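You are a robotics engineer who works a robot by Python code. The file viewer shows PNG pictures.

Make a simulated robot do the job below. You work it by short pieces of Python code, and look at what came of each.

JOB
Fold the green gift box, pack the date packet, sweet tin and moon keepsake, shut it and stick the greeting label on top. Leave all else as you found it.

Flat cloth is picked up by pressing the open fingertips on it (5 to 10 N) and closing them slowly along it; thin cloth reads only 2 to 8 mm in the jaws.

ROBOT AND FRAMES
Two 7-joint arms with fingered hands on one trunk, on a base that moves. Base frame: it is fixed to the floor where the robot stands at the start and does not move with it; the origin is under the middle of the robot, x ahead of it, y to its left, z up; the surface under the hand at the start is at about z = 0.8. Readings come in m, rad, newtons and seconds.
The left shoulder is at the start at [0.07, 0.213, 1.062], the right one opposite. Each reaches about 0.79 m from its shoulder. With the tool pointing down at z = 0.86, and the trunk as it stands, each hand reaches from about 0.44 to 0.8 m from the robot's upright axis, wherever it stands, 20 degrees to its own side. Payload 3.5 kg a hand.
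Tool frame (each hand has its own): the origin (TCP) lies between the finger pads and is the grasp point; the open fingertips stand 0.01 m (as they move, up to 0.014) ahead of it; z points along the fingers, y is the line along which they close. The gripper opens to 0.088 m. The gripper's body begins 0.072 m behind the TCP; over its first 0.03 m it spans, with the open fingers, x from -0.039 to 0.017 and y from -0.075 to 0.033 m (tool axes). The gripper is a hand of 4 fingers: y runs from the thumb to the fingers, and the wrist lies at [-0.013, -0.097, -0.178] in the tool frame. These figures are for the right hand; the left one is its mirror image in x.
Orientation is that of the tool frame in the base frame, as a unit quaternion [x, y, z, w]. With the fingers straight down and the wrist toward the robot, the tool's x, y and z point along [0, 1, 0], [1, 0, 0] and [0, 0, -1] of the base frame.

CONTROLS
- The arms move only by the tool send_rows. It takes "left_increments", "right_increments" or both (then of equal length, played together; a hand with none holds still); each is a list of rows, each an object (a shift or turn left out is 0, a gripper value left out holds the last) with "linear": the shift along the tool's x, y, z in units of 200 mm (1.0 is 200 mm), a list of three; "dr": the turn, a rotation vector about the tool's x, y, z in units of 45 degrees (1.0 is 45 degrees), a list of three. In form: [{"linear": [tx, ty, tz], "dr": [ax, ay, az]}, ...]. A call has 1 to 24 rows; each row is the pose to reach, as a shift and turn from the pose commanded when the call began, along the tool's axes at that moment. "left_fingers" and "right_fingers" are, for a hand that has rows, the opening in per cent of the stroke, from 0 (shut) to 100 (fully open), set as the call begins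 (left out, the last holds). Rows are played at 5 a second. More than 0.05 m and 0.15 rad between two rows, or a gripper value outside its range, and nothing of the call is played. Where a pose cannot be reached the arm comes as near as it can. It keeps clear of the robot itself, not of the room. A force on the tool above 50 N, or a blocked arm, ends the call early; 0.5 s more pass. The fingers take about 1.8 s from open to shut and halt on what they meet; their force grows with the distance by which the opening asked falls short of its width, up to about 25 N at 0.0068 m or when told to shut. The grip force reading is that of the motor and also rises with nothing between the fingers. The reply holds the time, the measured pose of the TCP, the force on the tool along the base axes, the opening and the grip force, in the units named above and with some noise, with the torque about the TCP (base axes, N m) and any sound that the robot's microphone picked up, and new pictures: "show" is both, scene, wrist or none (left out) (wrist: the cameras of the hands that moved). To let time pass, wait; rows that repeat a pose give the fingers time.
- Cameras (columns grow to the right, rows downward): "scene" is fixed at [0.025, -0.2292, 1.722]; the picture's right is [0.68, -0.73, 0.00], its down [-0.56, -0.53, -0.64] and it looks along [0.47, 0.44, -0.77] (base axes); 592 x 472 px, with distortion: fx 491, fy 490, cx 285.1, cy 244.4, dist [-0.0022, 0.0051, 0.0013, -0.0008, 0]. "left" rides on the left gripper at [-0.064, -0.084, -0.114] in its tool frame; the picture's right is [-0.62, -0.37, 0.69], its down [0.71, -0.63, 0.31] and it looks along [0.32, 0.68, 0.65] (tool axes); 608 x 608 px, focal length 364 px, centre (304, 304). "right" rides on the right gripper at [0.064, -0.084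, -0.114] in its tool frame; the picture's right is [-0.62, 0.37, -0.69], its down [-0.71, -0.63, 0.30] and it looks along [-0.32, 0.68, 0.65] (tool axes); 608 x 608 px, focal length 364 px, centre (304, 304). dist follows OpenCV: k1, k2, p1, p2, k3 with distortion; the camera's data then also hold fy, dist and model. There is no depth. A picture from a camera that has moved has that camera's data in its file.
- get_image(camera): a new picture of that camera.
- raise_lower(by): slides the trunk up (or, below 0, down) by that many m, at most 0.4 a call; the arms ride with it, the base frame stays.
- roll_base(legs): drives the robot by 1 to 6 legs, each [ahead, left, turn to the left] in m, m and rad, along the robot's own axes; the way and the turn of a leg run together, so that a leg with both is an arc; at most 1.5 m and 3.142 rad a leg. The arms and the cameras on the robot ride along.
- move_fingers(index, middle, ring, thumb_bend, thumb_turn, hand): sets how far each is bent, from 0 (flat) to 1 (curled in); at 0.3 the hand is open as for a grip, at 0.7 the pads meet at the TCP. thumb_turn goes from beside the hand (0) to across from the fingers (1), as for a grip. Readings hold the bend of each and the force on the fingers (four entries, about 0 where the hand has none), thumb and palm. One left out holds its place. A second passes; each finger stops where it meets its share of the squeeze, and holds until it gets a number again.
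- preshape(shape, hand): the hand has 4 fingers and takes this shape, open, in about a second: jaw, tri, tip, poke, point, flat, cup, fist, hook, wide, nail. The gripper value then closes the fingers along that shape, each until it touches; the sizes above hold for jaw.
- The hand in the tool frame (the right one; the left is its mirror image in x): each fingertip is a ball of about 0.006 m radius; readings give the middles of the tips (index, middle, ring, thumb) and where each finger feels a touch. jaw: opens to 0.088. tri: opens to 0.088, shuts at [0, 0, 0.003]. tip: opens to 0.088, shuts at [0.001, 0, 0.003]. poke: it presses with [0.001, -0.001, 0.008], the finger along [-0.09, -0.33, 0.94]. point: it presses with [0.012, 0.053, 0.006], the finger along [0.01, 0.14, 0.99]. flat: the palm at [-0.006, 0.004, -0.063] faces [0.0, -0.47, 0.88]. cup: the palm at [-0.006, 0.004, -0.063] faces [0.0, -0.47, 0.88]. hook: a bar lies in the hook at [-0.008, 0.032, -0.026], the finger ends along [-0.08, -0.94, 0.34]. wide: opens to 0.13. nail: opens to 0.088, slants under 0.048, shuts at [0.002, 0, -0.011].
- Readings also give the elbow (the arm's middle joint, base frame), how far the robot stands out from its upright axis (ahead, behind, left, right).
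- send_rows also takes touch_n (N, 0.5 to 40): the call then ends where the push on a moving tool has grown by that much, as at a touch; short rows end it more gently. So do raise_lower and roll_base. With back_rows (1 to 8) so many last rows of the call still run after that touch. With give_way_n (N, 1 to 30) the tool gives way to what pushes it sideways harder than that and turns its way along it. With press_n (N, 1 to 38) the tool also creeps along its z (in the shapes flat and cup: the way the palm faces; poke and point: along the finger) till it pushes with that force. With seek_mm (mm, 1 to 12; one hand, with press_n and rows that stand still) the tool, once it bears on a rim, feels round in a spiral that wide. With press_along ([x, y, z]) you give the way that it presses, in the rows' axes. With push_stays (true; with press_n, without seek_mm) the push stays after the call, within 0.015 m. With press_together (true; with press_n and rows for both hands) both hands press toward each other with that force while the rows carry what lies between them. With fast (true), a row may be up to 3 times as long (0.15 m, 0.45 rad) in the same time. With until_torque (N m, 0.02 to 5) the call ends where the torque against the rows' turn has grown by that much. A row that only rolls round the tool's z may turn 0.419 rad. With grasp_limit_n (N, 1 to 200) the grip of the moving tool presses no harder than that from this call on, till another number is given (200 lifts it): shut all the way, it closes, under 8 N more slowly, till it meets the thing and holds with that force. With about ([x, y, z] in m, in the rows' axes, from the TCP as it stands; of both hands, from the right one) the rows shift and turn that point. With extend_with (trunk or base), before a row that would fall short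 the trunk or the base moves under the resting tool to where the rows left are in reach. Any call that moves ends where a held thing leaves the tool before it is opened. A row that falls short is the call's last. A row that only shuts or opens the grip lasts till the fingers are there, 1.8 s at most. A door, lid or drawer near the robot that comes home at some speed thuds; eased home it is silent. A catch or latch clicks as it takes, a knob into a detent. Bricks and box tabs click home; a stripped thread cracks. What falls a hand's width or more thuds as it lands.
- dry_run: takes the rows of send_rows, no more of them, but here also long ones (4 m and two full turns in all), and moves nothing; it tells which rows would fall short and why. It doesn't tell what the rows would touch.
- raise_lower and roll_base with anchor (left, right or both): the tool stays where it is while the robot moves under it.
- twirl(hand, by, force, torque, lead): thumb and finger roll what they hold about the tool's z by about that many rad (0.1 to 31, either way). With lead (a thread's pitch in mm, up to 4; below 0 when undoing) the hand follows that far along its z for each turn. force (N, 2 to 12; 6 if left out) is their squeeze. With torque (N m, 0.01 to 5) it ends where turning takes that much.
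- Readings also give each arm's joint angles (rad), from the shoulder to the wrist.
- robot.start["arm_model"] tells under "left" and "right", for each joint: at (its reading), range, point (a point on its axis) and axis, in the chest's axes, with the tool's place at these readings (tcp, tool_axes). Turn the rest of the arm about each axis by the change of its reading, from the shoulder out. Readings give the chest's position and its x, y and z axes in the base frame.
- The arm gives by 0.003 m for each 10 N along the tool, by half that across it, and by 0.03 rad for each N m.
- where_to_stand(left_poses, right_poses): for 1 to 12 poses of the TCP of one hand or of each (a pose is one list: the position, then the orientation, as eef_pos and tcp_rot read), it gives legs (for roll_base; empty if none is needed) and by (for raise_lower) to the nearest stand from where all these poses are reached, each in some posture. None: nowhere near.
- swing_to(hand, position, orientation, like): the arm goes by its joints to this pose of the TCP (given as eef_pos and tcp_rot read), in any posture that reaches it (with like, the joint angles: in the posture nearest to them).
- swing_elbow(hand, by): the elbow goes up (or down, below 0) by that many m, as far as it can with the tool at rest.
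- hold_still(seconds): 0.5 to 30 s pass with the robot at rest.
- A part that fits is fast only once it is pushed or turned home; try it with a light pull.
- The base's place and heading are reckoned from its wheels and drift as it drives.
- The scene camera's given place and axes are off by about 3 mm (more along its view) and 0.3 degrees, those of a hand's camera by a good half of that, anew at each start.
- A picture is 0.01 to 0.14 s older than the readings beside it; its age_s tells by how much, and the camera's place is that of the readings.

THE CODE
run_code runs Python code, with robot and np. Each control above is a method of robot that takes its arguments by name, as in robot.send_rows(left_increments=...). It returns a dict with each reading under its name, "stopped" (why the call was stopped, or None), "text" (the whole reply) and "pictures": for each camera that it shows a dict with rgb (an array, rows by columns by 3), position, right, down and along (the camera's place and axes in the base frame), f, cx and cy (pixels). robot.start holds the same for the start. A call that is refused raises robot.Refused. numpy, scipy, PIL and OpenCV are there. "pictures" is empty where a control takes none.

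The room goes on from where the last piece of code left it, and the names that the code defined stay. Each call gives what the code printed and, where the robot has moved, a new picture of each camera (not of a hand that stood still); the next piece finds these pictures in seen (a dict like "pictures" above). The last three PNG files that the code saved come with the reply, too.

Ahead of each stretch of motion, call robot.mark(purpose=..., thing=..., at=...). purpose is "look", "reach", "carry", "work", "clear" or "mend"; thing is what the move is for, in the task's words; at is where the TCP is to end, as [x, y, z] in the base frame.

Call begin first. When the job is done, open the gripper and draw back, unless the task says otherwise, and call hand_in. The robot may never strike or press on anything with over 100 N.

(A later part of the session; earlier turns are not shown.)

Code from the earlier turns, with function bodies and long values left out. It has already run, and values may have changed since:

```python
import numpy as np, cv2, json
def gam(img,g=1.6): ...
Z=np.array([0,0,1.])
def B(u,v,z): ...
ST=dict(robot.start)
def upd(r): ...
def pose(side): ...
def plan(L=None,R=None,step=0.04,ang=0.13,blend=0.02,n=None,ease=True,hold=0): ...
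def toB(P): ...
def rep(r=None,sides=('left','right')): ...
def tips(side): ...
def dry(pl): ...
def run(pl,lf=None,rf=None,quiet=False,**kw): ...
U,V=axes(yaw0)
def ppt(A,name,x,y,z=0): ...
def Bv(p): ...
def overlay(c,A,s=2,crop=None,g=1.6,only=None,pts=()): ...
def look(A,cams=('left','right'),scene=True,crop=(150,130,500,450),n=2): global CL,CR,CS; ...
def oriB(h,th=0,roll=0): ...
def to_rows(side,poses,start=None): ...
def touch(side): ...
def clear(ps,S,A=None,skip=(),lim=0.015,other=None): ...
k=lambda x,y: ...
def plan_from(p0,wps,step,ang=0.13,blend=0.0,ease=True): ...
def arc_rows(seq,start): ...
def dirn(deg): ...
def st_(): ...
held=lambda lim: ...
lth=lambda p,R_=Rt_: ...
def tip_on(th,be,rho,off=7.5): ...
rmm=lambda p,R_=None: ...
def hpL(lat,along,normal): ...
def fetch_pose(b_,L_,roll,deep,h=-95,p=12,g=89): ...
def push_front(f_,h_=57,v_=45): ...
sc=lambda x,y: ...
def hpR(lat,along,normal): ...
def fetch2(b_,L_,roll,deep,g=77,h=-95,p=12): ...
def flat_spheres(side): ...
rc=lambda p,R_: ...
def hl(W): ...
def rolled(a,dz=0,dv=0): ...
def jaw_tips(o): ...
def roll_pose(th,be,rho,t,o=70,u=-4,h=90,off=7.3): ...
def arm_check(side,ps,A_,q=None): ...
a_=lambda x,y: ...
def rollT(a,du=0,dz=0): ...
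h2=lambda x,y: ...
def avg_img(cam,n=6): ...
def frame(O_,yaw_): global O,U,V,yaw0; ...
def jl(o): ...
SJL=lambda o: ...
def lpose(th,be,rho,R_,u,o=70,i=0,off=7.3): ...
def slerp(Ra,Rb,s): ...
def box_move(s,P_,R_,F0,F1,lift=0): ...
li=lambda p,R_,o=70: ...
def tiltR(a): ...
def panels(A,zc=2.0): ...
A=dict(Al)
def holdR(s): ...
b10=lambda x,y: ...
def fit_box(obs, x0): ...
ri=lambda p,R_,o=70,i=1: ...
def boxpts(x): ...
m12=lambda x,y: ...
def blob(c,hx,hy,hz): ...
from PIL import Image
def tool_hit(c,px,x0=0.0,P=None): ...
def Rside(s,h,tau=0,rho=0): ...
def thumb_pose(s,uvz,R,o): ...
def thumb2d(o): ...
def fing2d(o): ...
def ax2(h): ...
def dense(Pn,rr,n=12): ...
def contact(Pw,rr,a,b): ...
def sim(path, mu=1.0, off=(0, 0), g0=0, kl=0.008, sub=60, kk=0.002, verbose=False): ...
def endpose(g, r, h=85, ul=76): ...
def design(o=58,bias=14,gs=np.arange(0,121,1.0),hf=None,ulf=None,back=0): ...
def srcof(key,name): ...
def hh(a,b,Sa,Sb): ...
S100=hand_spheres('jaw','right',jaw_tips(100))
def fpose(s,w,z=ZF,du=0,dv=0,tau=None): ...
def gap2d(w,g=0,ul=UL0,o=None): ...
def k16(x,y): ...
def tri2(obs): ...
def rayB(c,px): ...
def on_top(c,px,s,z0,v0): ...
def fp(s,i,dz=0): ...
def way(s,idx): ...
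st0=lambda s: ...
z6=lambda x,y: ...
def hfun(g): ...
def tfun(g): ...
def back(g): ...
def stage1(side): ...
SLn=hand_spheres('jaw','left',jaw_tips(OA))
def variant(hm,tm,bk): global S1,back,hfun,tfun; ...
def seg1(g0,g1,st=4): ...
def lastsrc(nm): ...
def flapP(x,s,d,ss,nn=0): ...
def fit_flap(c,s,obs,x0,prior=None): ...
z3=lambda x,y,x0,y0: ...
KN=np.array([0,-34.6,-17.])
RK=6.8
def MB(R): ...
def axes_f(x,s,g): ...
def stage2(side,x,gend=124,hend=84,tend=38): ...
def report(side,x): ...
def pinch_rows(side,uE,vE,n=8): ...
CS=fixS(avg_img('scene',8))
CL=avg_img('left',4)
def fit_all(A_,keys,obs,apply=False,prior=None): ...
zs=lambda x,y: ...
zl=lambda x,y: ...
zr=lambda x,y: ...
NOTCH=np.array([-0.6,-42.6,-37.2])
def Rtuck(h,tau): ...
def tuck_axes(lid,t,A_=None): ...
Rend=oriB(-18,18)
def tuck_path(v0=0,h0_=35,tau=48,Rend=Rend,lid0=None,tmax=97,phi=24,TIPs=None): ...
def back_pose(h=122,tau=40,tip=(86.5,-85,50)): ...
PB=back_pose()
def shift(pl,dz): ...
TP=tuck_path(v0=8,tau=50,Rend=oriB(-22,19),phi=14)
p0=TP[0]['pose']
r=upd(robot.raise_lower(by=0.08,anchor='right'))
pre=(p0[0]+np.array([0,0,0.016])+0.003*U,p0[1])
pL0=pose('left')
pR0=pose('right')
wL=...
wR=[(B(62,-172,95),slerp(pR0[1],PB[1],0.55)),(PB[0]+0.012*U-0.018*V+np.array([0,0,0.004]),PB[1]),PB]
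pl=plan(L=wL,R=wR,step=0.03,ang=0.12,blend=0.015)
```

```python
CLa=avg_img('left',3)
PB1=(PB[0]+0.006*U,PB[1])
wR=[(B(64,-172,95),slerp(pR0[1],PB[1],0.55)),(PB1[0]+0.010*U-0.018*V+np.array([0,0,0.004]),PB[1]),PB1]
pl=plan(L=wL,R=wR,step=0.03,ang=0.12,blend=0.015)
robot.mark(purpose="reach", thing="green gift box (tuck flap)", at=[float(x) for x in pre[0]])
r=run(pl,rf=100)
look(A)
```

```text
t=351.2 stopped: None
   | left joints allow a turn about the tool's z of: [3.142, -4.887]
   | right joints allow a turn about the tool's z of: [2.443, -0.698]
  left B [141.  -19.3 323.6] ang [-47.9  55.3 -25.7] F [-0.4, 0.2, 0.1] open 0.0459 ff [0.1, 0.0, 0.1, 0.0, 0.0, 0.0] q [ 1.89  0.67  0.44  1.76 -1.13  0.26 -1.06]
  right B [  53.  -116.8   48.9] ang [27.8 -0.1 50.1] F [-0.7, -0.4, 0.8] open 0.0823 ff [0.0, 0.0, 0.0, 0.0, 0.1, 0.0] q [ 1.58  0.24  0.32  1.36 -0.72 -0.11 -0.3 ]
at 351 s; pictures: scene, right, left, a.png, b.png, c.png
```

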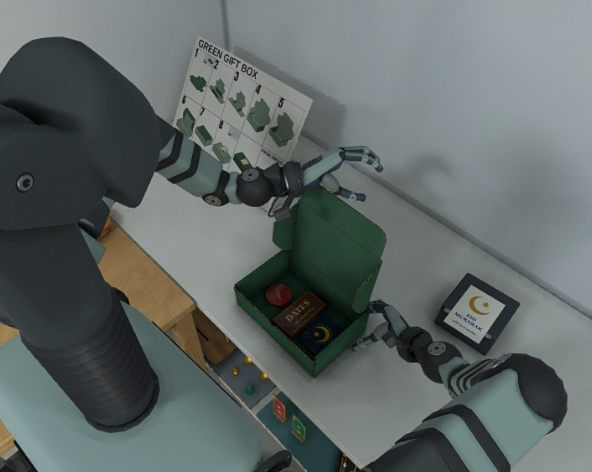

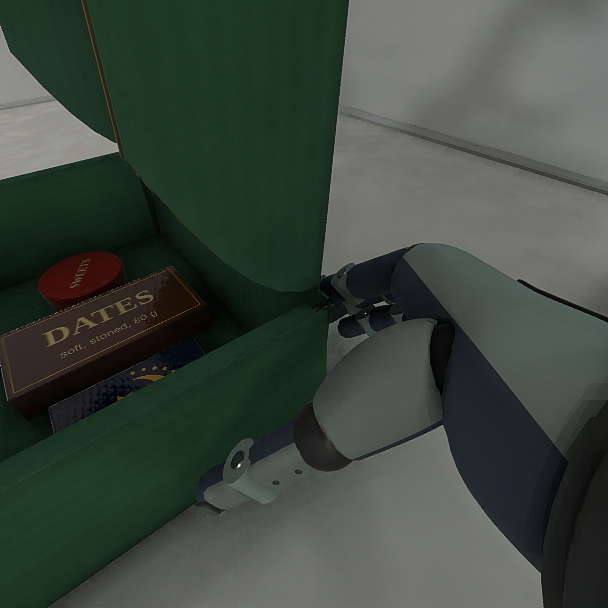

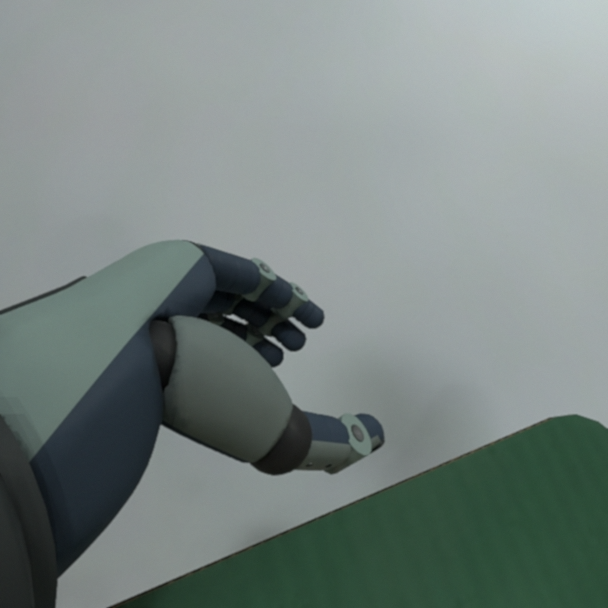

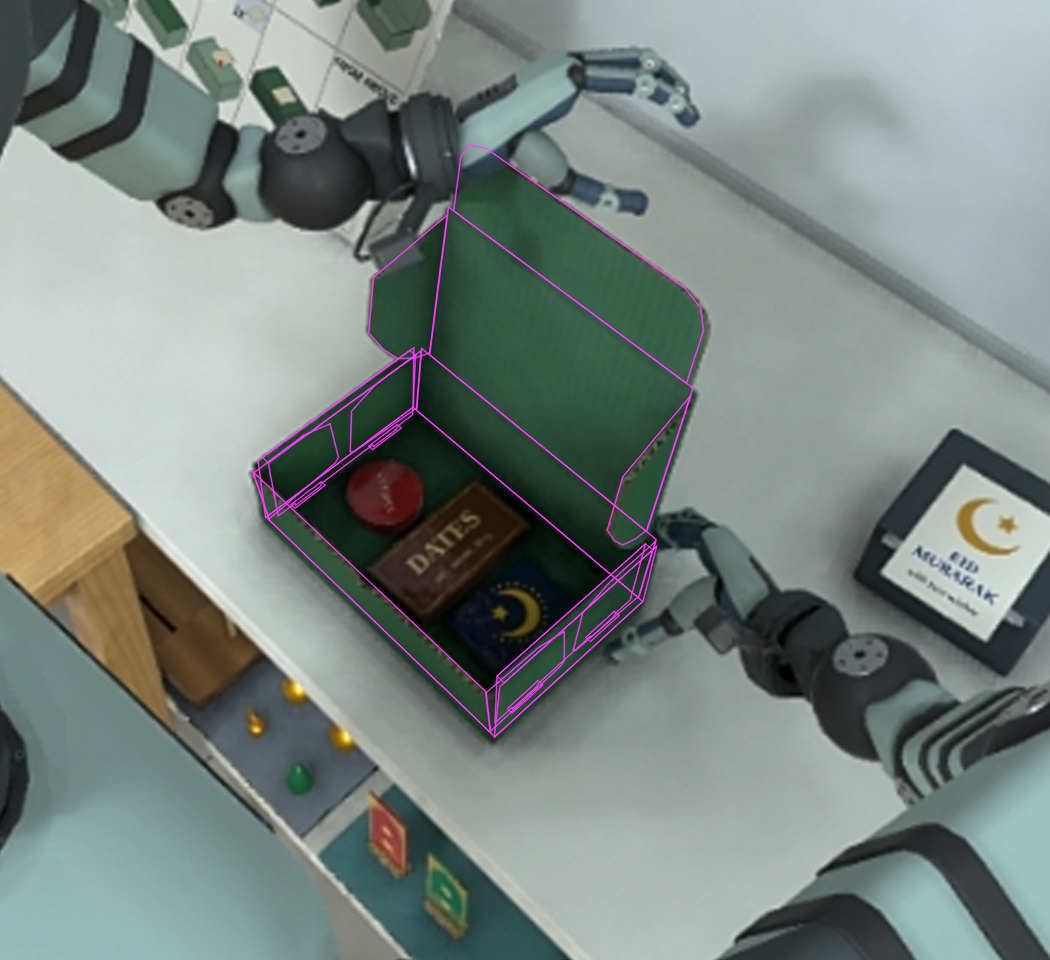

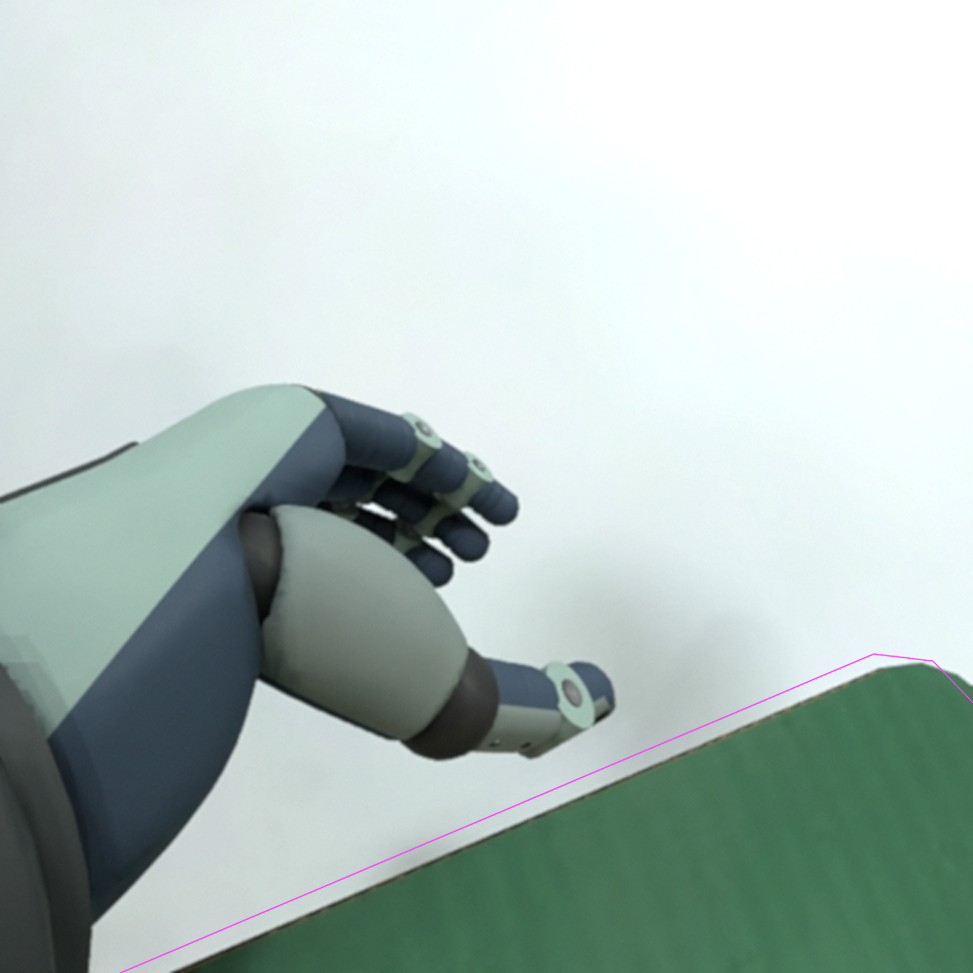

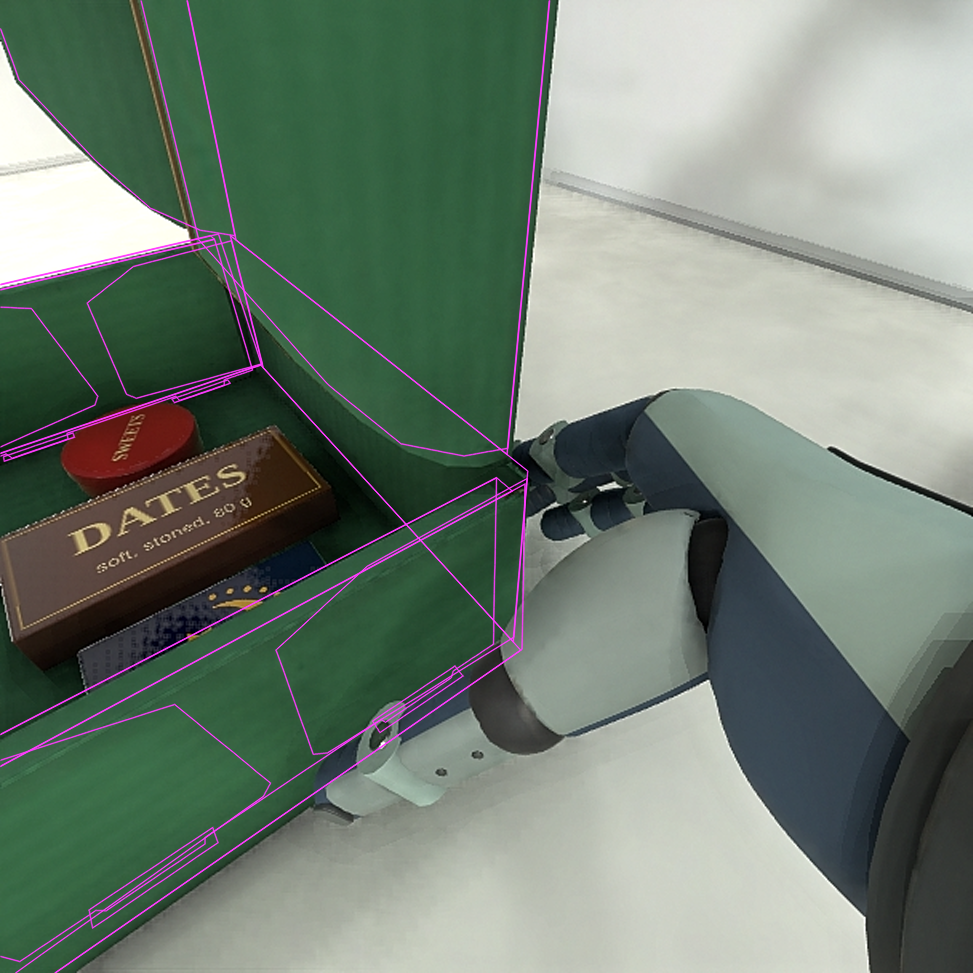

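```python
def edge_plane(c,p1,p2):
    o,d1=rayB(c,p1); _,d2=rayB(c,p2); n=np.cross(d1,d2); n/=np.linalg.norm(n); return n,n@o
def top_edge(c,cols,y0,y1):
    im=c['rgb'].astype(float); g=im[...,1]-0.5*(im[...,0]+im[...,2]); br=im.sum(2); out=[]
    for x in cols:
        col=br[y0:y1,x]; hi=np.median(col[:5]); i=np.argmax(col<hi*0.72); f=(col[i-1]-hi*0.72)/(col[i-1]-col[i]); out.append((x,y0+i-1+f))
    return out
e1=top_edge(CLa,(450,600),185,260); e2=top_edge(CL,(540,),390,470)+top_edge(CL,(200,),545,608); print(e1,e2)
n1,d1=edge_plane(CLa,*e1); n2,d2=edge_plane(CL,*e2)
for v in (40,8,-30):
    print(v,np.round(np.linalg.solve(np.array([n1[[0,2]],n2[[0,2]]]),[d1-n1[1]*v,d2-n2[1]*v]),1))
print('model',ppt(A,'tuck',66,0),np.round(n1,2),np.round(n2,2))
pL,RL=pose('left'); print('notch now',np.round(toB(pL+RL@NOTCH/1000),1),'index R',np.round(toB(tips('right')[0]),1))
Image.fromarray(overlay(CLa,A,1.6)).save('a.png')
```

```text
[(450, np.float64(214.02262626262626)), (600, np.float64(200.64491228070176))] [(540, np.float64(420.8183783783784)), (200, np.float64(566.8371428571429))]
40 [109.8 279.5]
8 [110.3 279.3]
-30 [110.8 279. ]
model [101.5838   0.     284.1578] [-0.51 -0.   -0.86] [ 0.33 -0.    0.94]
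notch now [ 96.6   8.6 302.5] index R [ 90.7 -87.3  50.3]
at 351 s; pictures: a.png
```

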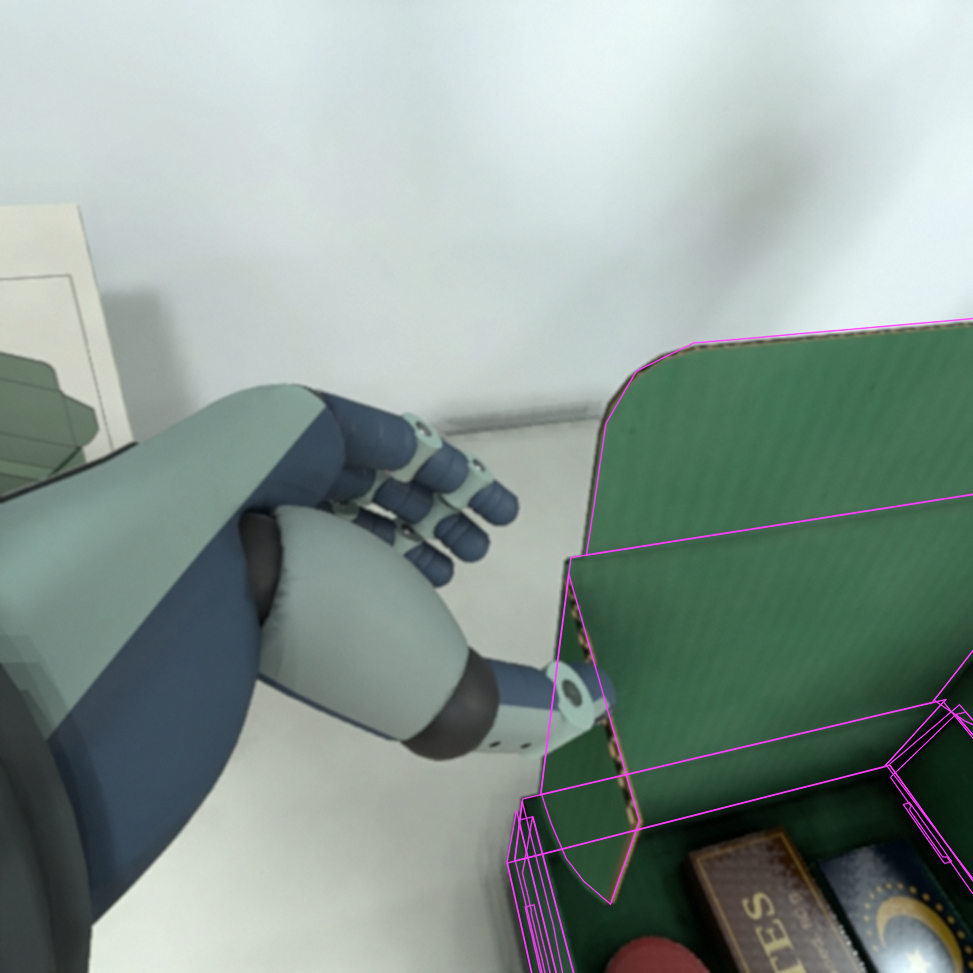

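```python
R_T=TP[0]['pose'][1]
def npose(u,z,v=8,R=None):
    R=R_T if R is None else R
    return (B(u,v,z)-R@NOTCH/1000,R)
pR,RR=pose('right')
pl=plan(L=[npose(100,293),npose(100,277)],R=[(pR-0.003*U+0.002*V,PB[1])],step=0.005,blend=0.003)
print(len(pl['left']))
robot.mark(purpose="work", thing="green gift box (tuck flap)", at=[float(x) for x in pl['left'][-1][0]])
r=run(pl,touch_n=5)
pL,RL=pose('left'); print('notch now',np.round(toB(pL+RL@NOTCH/1000),1),touch('left'),touch('right'))
look(A)
```

```text
7
t=353.0 stopped: stopped in row 6 (left hand): the force on the tool changed by as much as was asked; the commanded pose now lies on the row's line, as far along as the tool got
   | left joints allow a turn about the tool's z of: [3.142, -4.887]
   | right joints allow a turn about the tool's z of: [2.443, -0.698]
   | stopped in row 6 (left hand): the force on the tool changed by as much as was asked; the commanded pose now lies on the row's line, as far along as the tool got
  left B [145.7 -20.5 305.2] ang [-48.3  55.  -25.9] F [-0.2, 0.9, 1.0] open 0.0459 ff [0.0, 0.0, 0.0, 0.0, 0.6, 0.1] q [ 1.84  0.65  0.44  1.7  -1.15  0.25 -1.05]
  right B [  50.8 -115.3   48.8] ang [28.  -0.2 50. ] F [0.6, -0.1, 0.0] open 0.0823 ff [0.0, 0.0, 0.1, 0.1, 0.1, 0.1] q [ 1.58  0.24  0.32  1.36 -0.72 -0.12 -0.3 ]
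notch now [101.4   7.9 284.4] [None, None, None, [100.2, 12.1, 284.0]] [[54.5, -107.6, 50.7], None, [62.6, -124.8, 30.6], [42.8, -117.4, 45.8]]
at 353 s; pictures: scene, left, a.png, b.png, c.png
```

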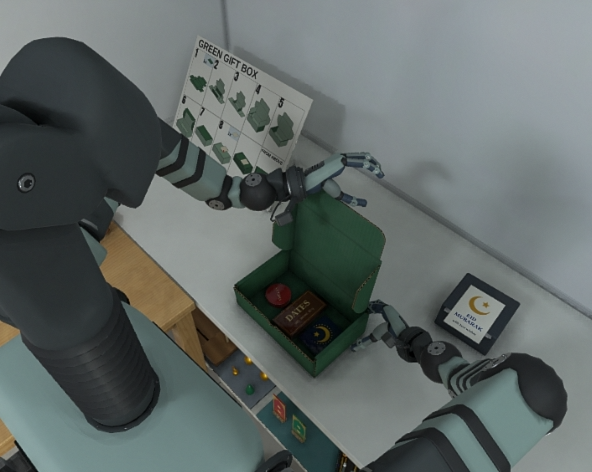

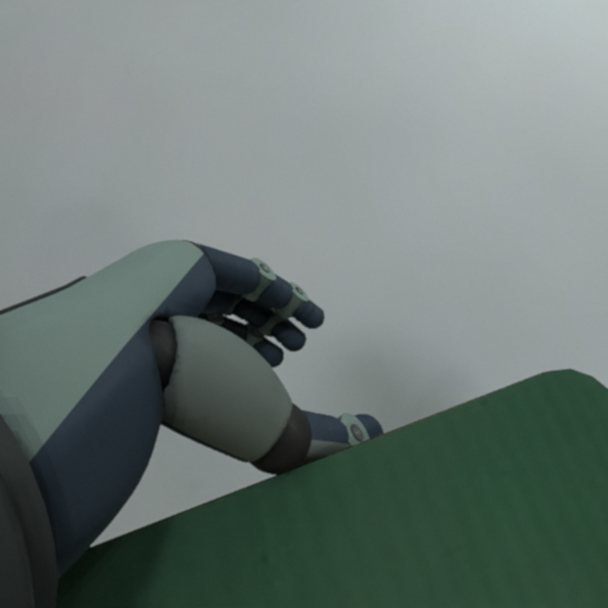

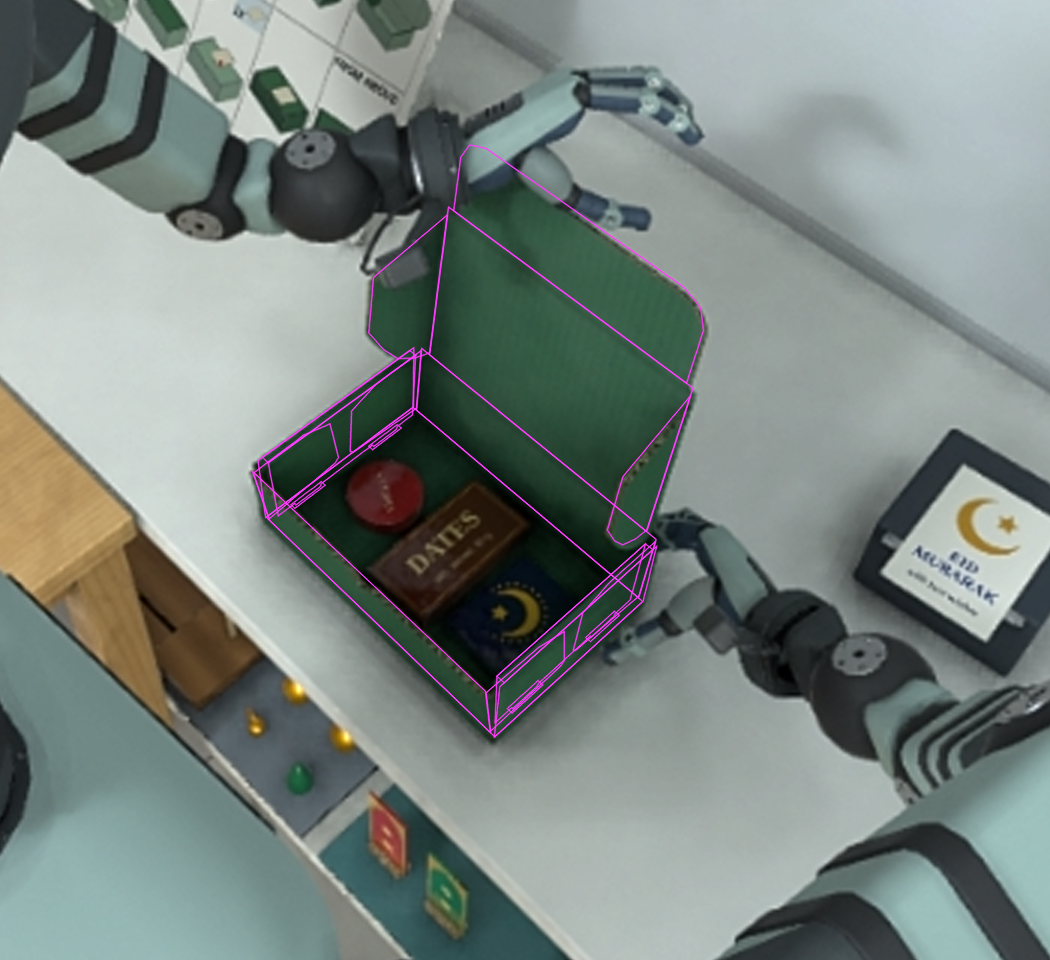

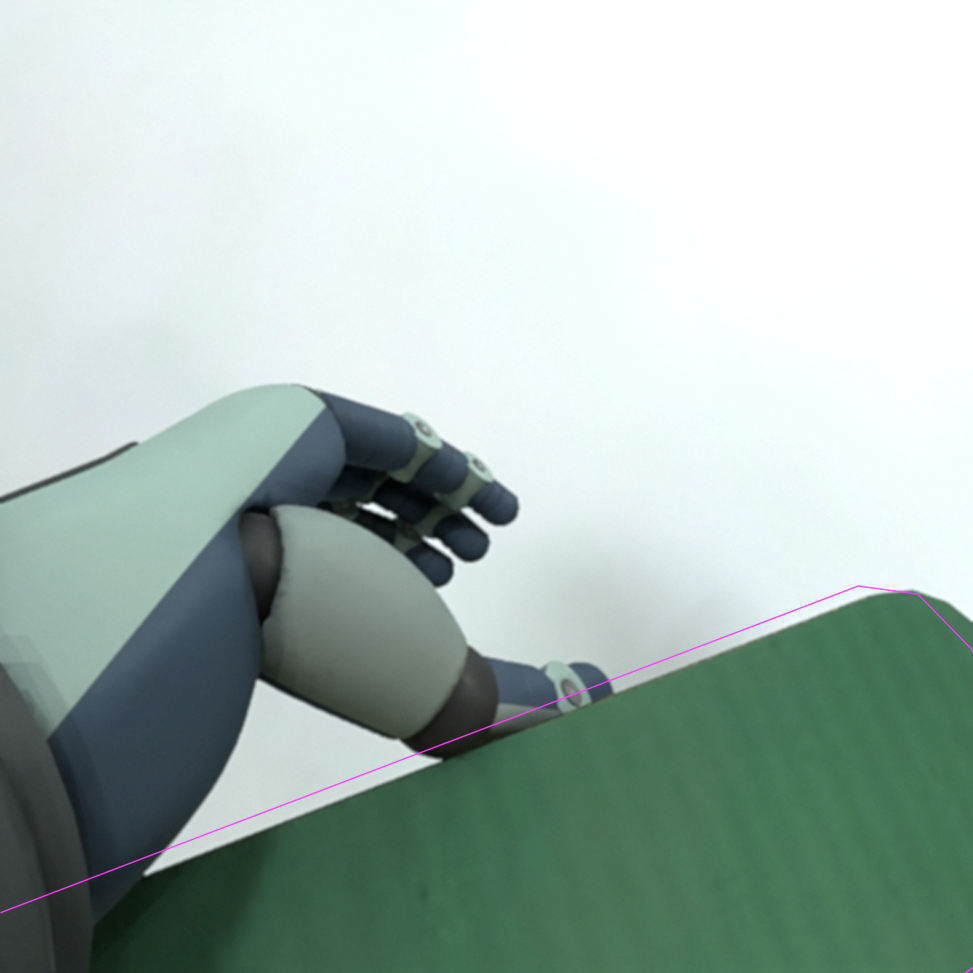

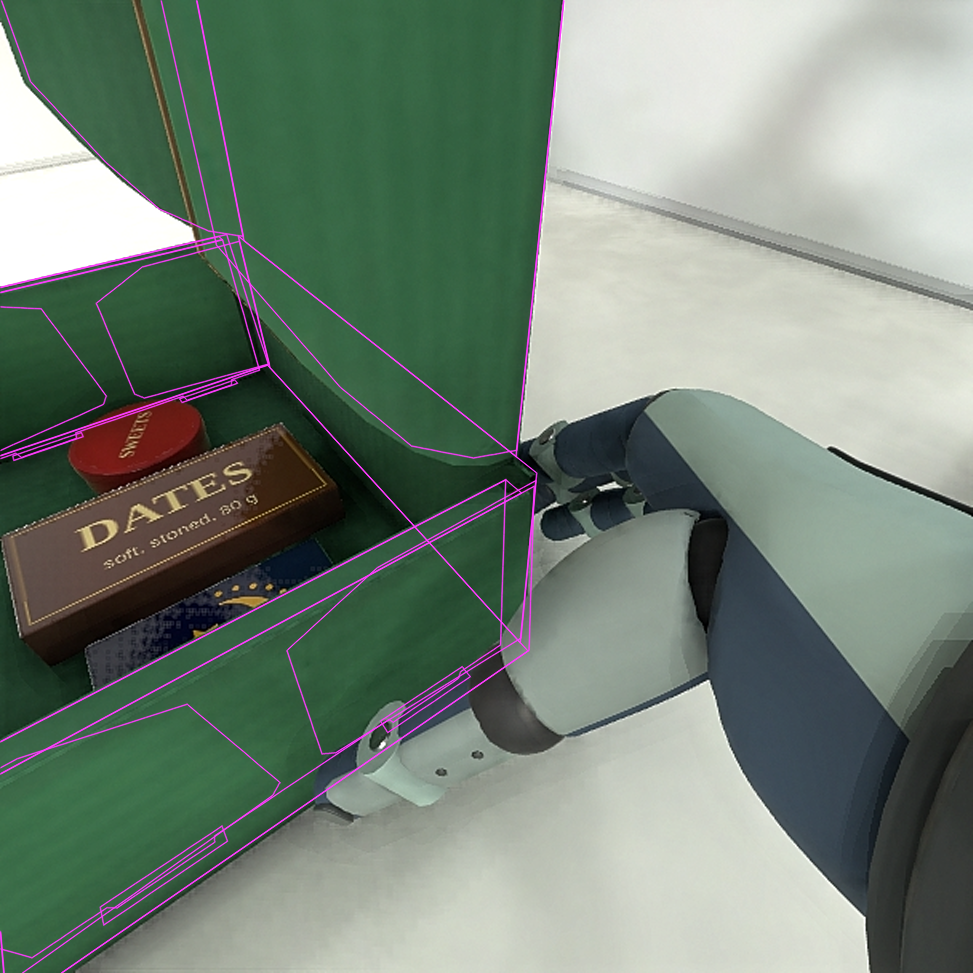

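```python
pl=plan(L=[npose(96,281.8),npose(85,282)],step=0.005,blend=0.002)
r=run(pl)
pL,RL=pose('left'); print('notch now',np.round(toB(pL+RL@NOTCH/1000),1),touch('left')[3], np.round(RL.T@(B(*touch('left')[3])-pL)*1000,1))
look(dict(A,lid=A['lid']+4))
```

```text
t=354.4 stopped: None
   | left joints allow a turn about the tool's z of: [3.142, -4.887]
  left B [128.6 -20.3 305.6] ang [-47.7  54.4 -26.4] F [0.7, 0.8, 7.3] open 0.0454 ff [0.1, 0.0, 0.0, 0.1, 6.2, 0.1] q [ 1.86  0.68  0.42  1.78 -1.17  0.26 -1.1 ]
notch now [ 83.9   7.6 285.2] [84.0, 10.9, 284.6] [  1.8 -43.  -39.4]
at 354 s; pictures: scene, left, a.png, b.png, c.png
```

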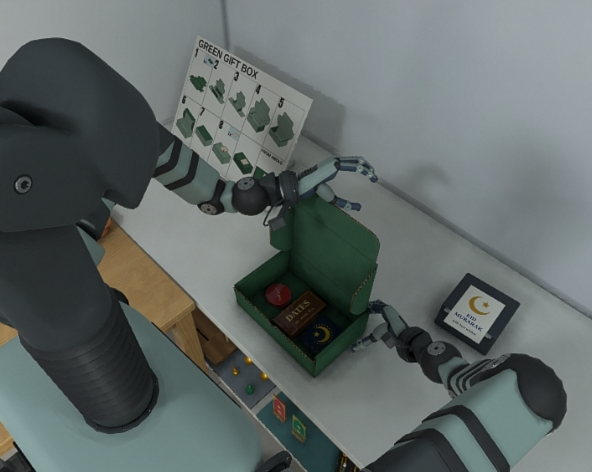

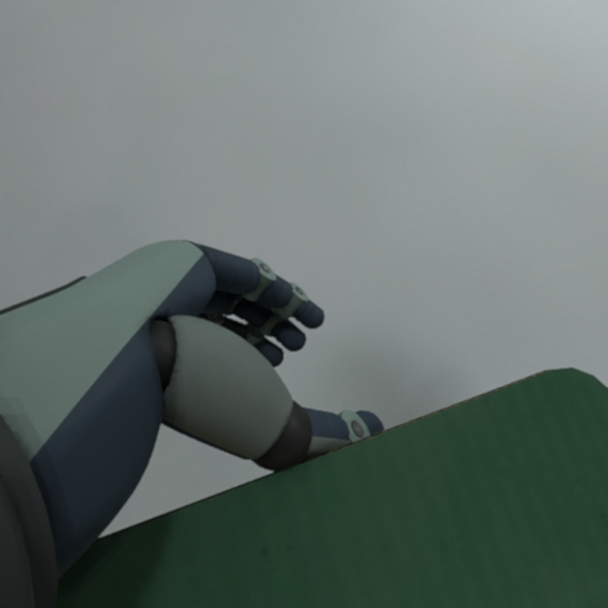

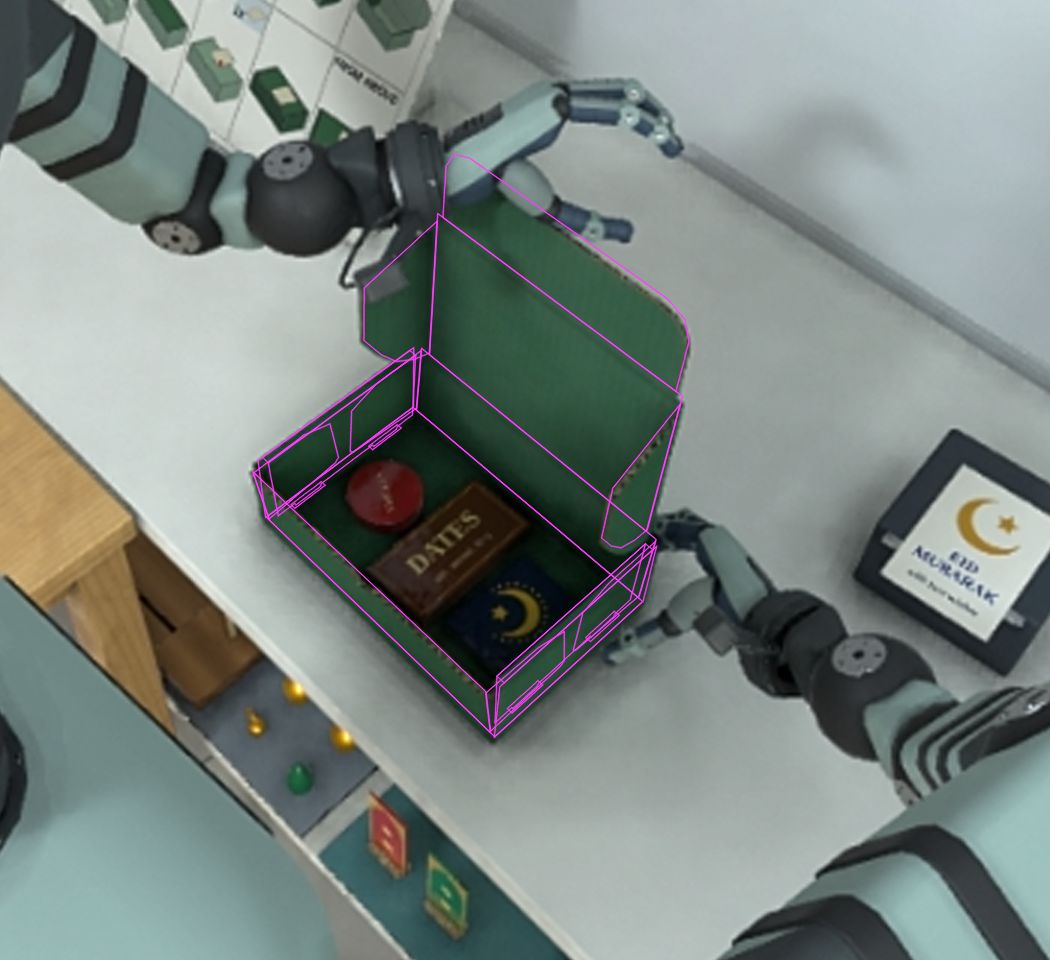

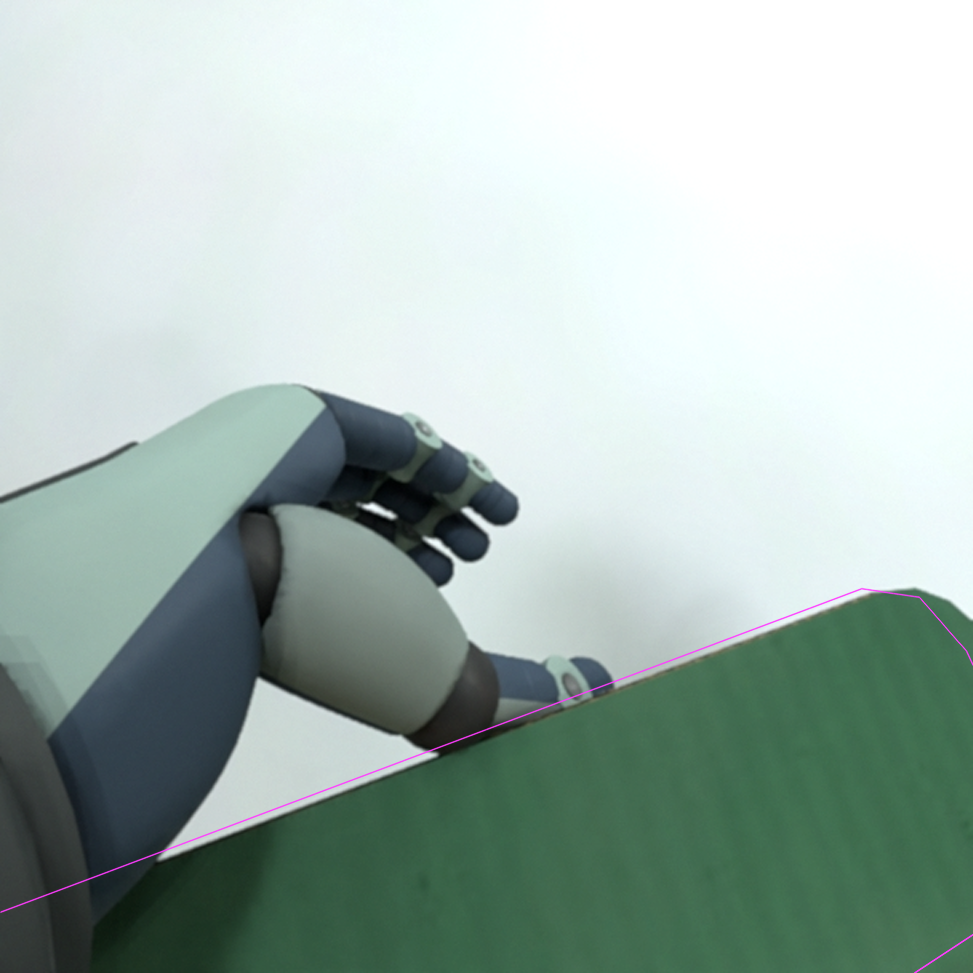

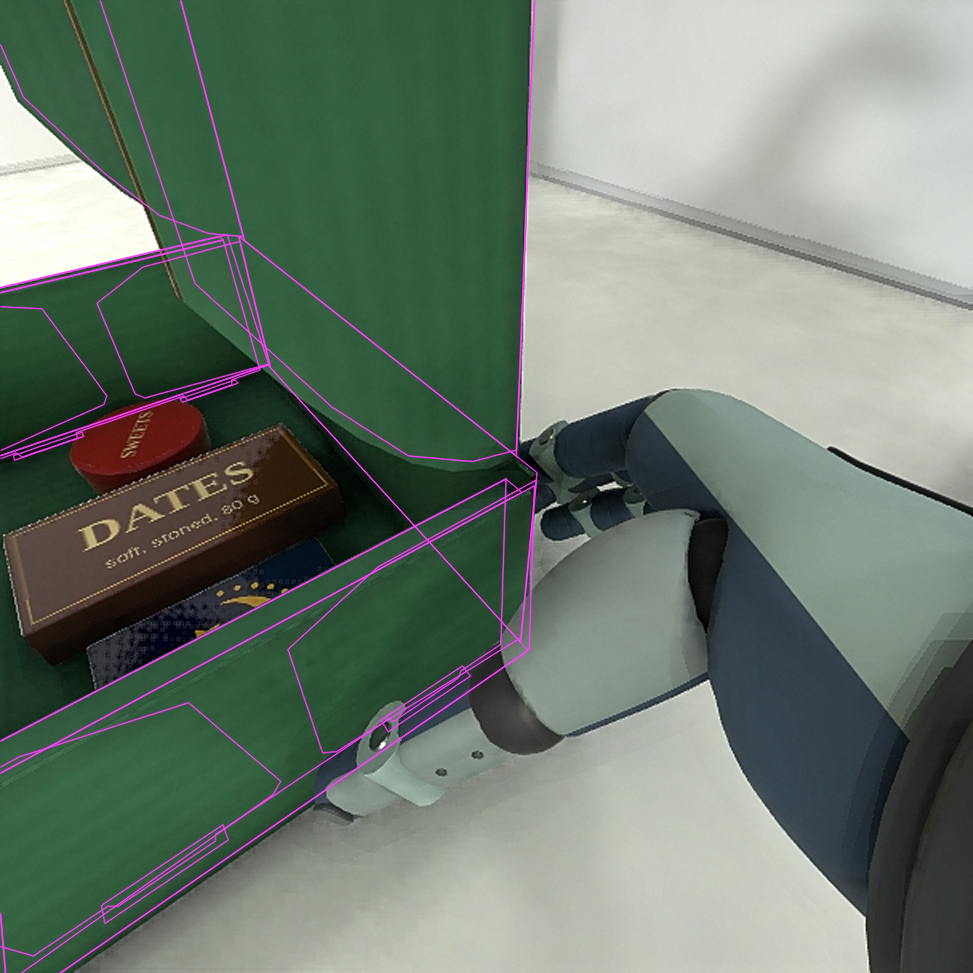

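```python
print(lastsrc('run')); print(lastsrc('to_rows')); print(lastsrc('plan'))
```

```text
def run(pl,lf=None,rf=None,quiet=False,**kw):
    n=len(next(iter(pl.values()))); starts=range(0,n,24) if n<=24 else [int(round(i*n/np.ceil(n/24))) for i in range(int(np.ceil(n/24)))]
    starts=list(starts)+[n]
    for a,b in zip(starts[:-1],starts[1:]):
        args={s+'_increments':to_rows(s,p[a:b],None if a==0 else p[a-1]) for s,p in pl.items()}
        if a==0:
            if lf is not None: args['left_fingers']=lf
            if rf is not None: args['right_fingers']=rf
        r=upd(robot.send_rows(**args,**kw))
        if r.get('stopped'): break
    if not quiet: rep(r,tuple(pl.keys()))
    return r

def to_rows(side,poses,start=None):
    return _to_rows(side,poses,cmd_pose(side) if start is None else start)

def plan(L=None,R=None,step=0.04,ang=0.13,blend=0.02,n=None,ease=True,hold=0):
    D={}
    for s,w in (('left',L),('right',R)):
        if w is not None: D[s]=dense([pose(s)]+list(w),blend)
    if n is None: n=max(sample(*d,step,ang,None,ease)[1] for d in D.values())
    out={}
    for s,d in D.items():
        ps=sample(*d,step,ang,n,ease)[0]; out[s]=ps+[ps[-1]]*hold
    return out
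at 354 s; pictures: none, as the robot has not moved
```

```python
CMD={'left':npose(85,282)}
def run2(pl,lf=None,rf=None,**kw):
    args={s+'_increments':to_rows(s,p,CMD.get(s)) for s,p in pl.items()}
    if lf is not None: args['left_fingers']=lf
    if rf is not None: args['right_fingers']=rf
    r=upd(robot.send_rows(**args,**kw)); rep(r,tuple(pl.keys()))
    for s,p in pl.items():
        if r.get('stopped'): CMD.pop(s,None)
        else: CMD[s]=p[-1]
    return r
ps=plan_from(CMD['left'],[npose(78,276),npose(68,271),npose(57,268)],0.0045,blend=0.003)
print(len(ps))
r=run2({'left':ps})
pL,RL=pose('left'); print('notch now',np.round(toB(pL+RL@NOTCH/1000),1),touch('left')[3], np.round(RL.T@(B(*touch('left')[3])-pL)*1000,1), ST['right_finger forces'])
look(dict(A,lid=A['lid']-2,tuck=46))
```

```text
9
t=356.7 stopped: None
   | left joints allow a turn about the tool's z of: [2.967, -1.047]
  left B [ 98.9 -21.7 292.8] ang [-47.3  53.9 -26.7] F [-0.7, -1.0, 7.4] open 0.0516 ff [0.0, 0.0, 0.0, 0.0, 7.9, 0.0] q [ 1.82  0.75  0.45  1.9  -1.17  0.24 -1.24]
notch now [ 53.9   6.2 272.8] [50.4, 11.3, 271.2] [  1.3 -46.  -42.3] [0.0, 0.0, 0.0, 0.0, 0.0, 0.1]
at 357 s; pictures: scene, left, a.png, b.png, c.png
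```

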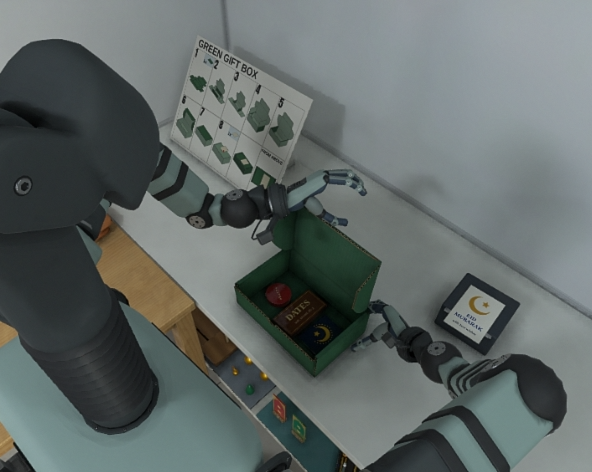

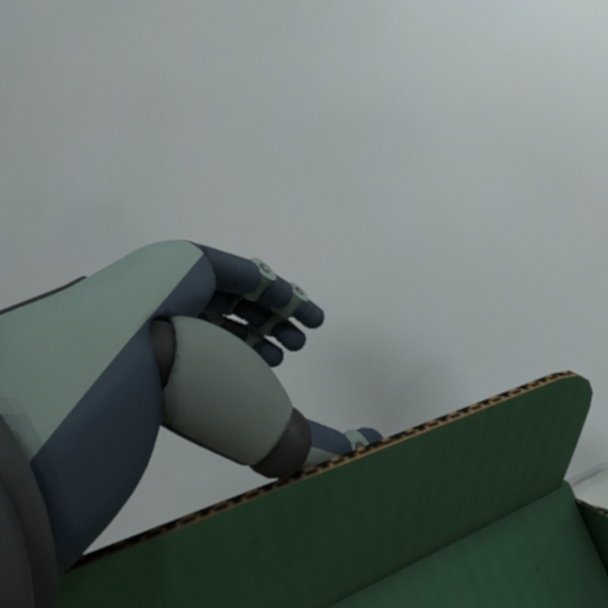

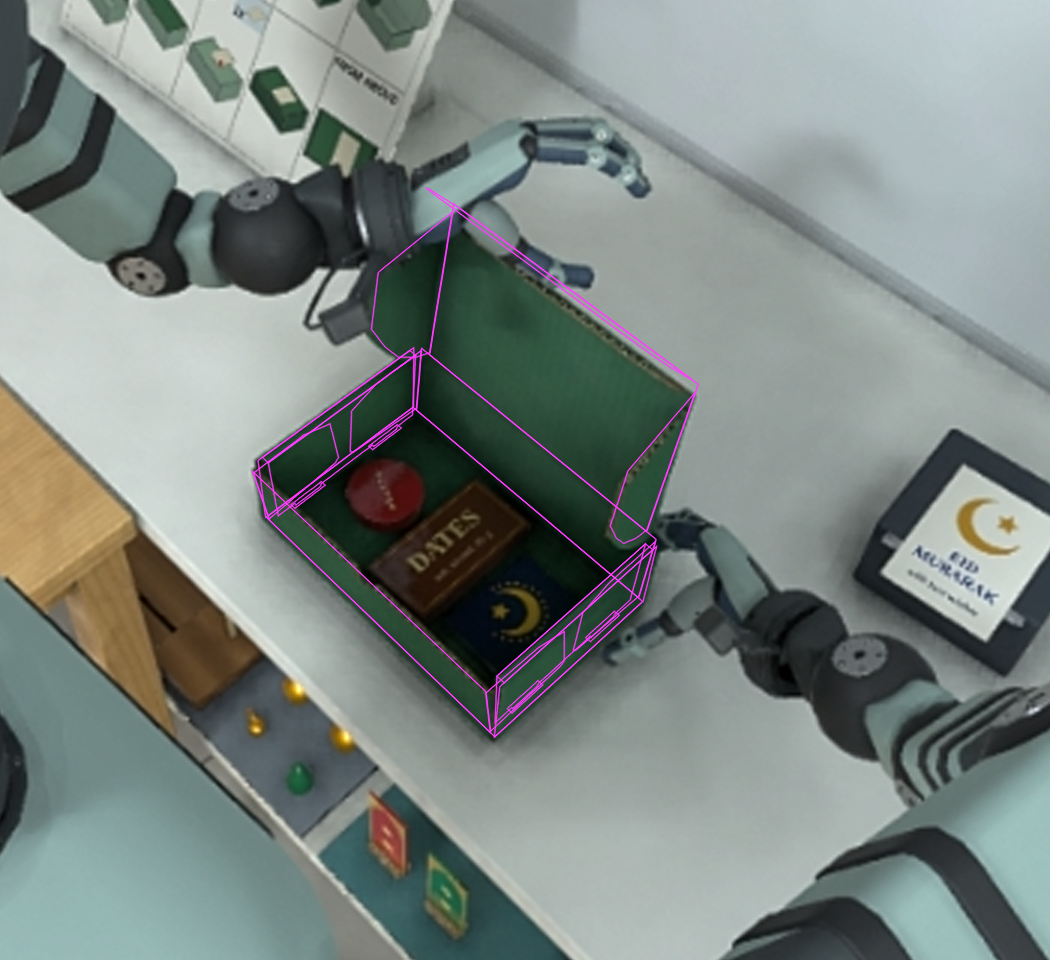

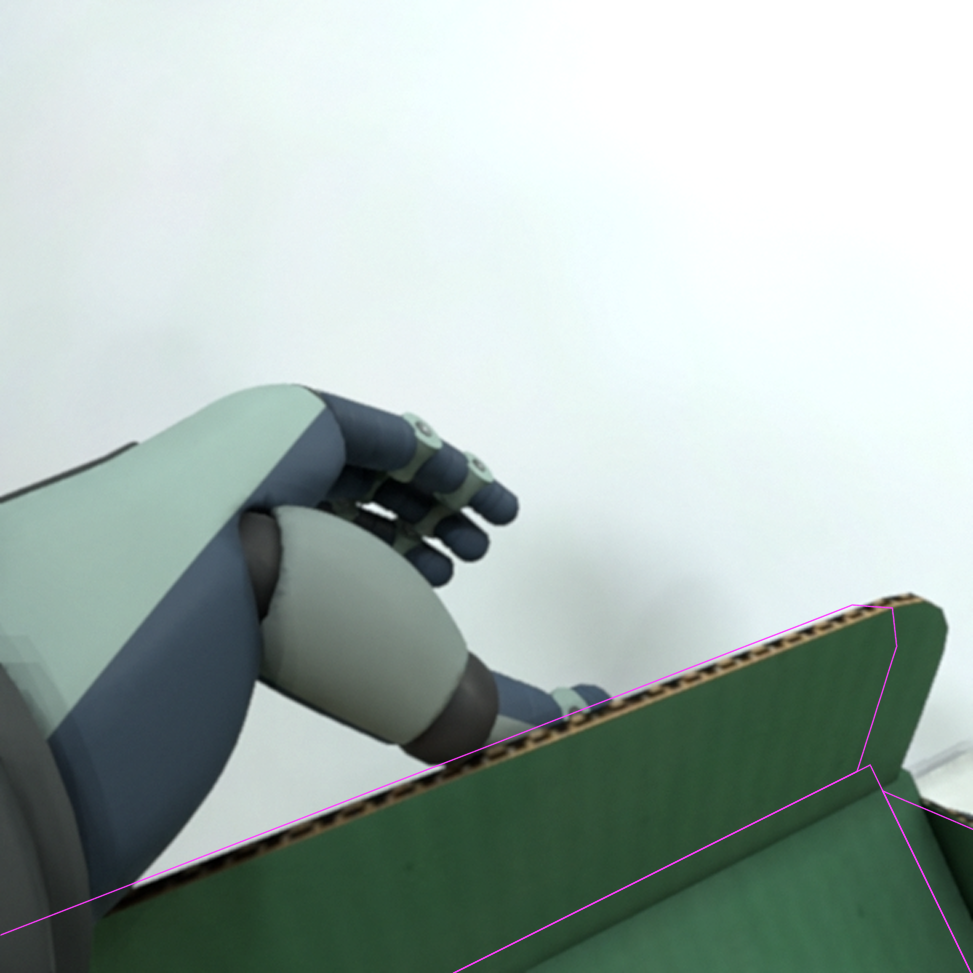

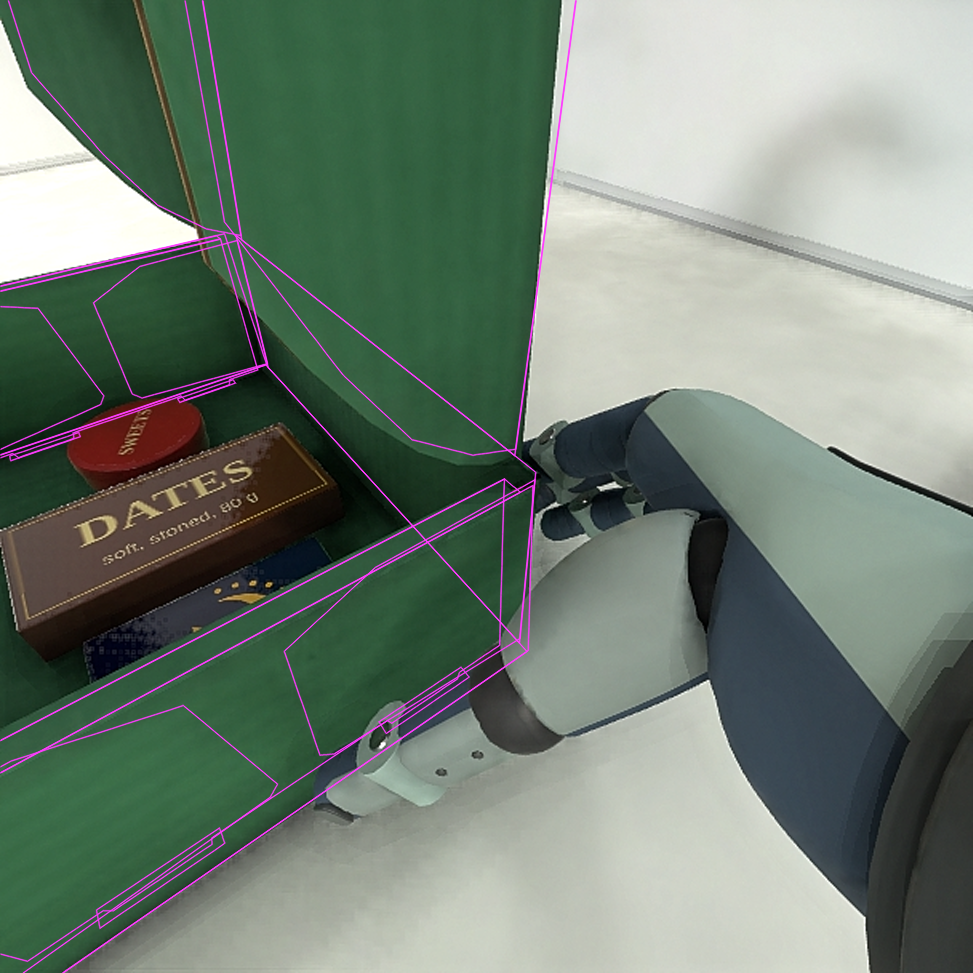

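```python
print(np.round(np.array(ST['left_fingertips'])*1000,1).tolist(),ST['left_bend'])
A['tuck']=44; A['lid']=-1.2
Image.fromarray(gam(CS['rgb'],1.7)).crop((220,170,400,390)).resize((1080,1320),Image.BICUBIC).save('a.png')
fit_all(A,['lid','tuck'],[(CL,k(903,772),'lid',(145,-106)),(CL,k(921,802),'dr',(0,138)),(CL,k(947,630),'tuck',(46,-101)),(CL,k(905,597),'tuck',(66,-81))],prior={'lid':1})
```

```text
[[-5.4, 28.7, 2.6], [10.2, 28.2, 3.0], [22.6, 28.7, 0.4], [1.4, -34.5, 2.2]] [0.49, 0.5, 0.49, 0.42, 1.0]
du,dv,dyaw [-9.44 -7.1   3.76] {'lid': -1.2, 'tuck': 41.3}
[[1.0, 0.1], [-0.4, -0.5], [-1.0, 2.4], [0.5, -0.9], [0.0, 0.0]]
at 357 s; pictures: a.png
```

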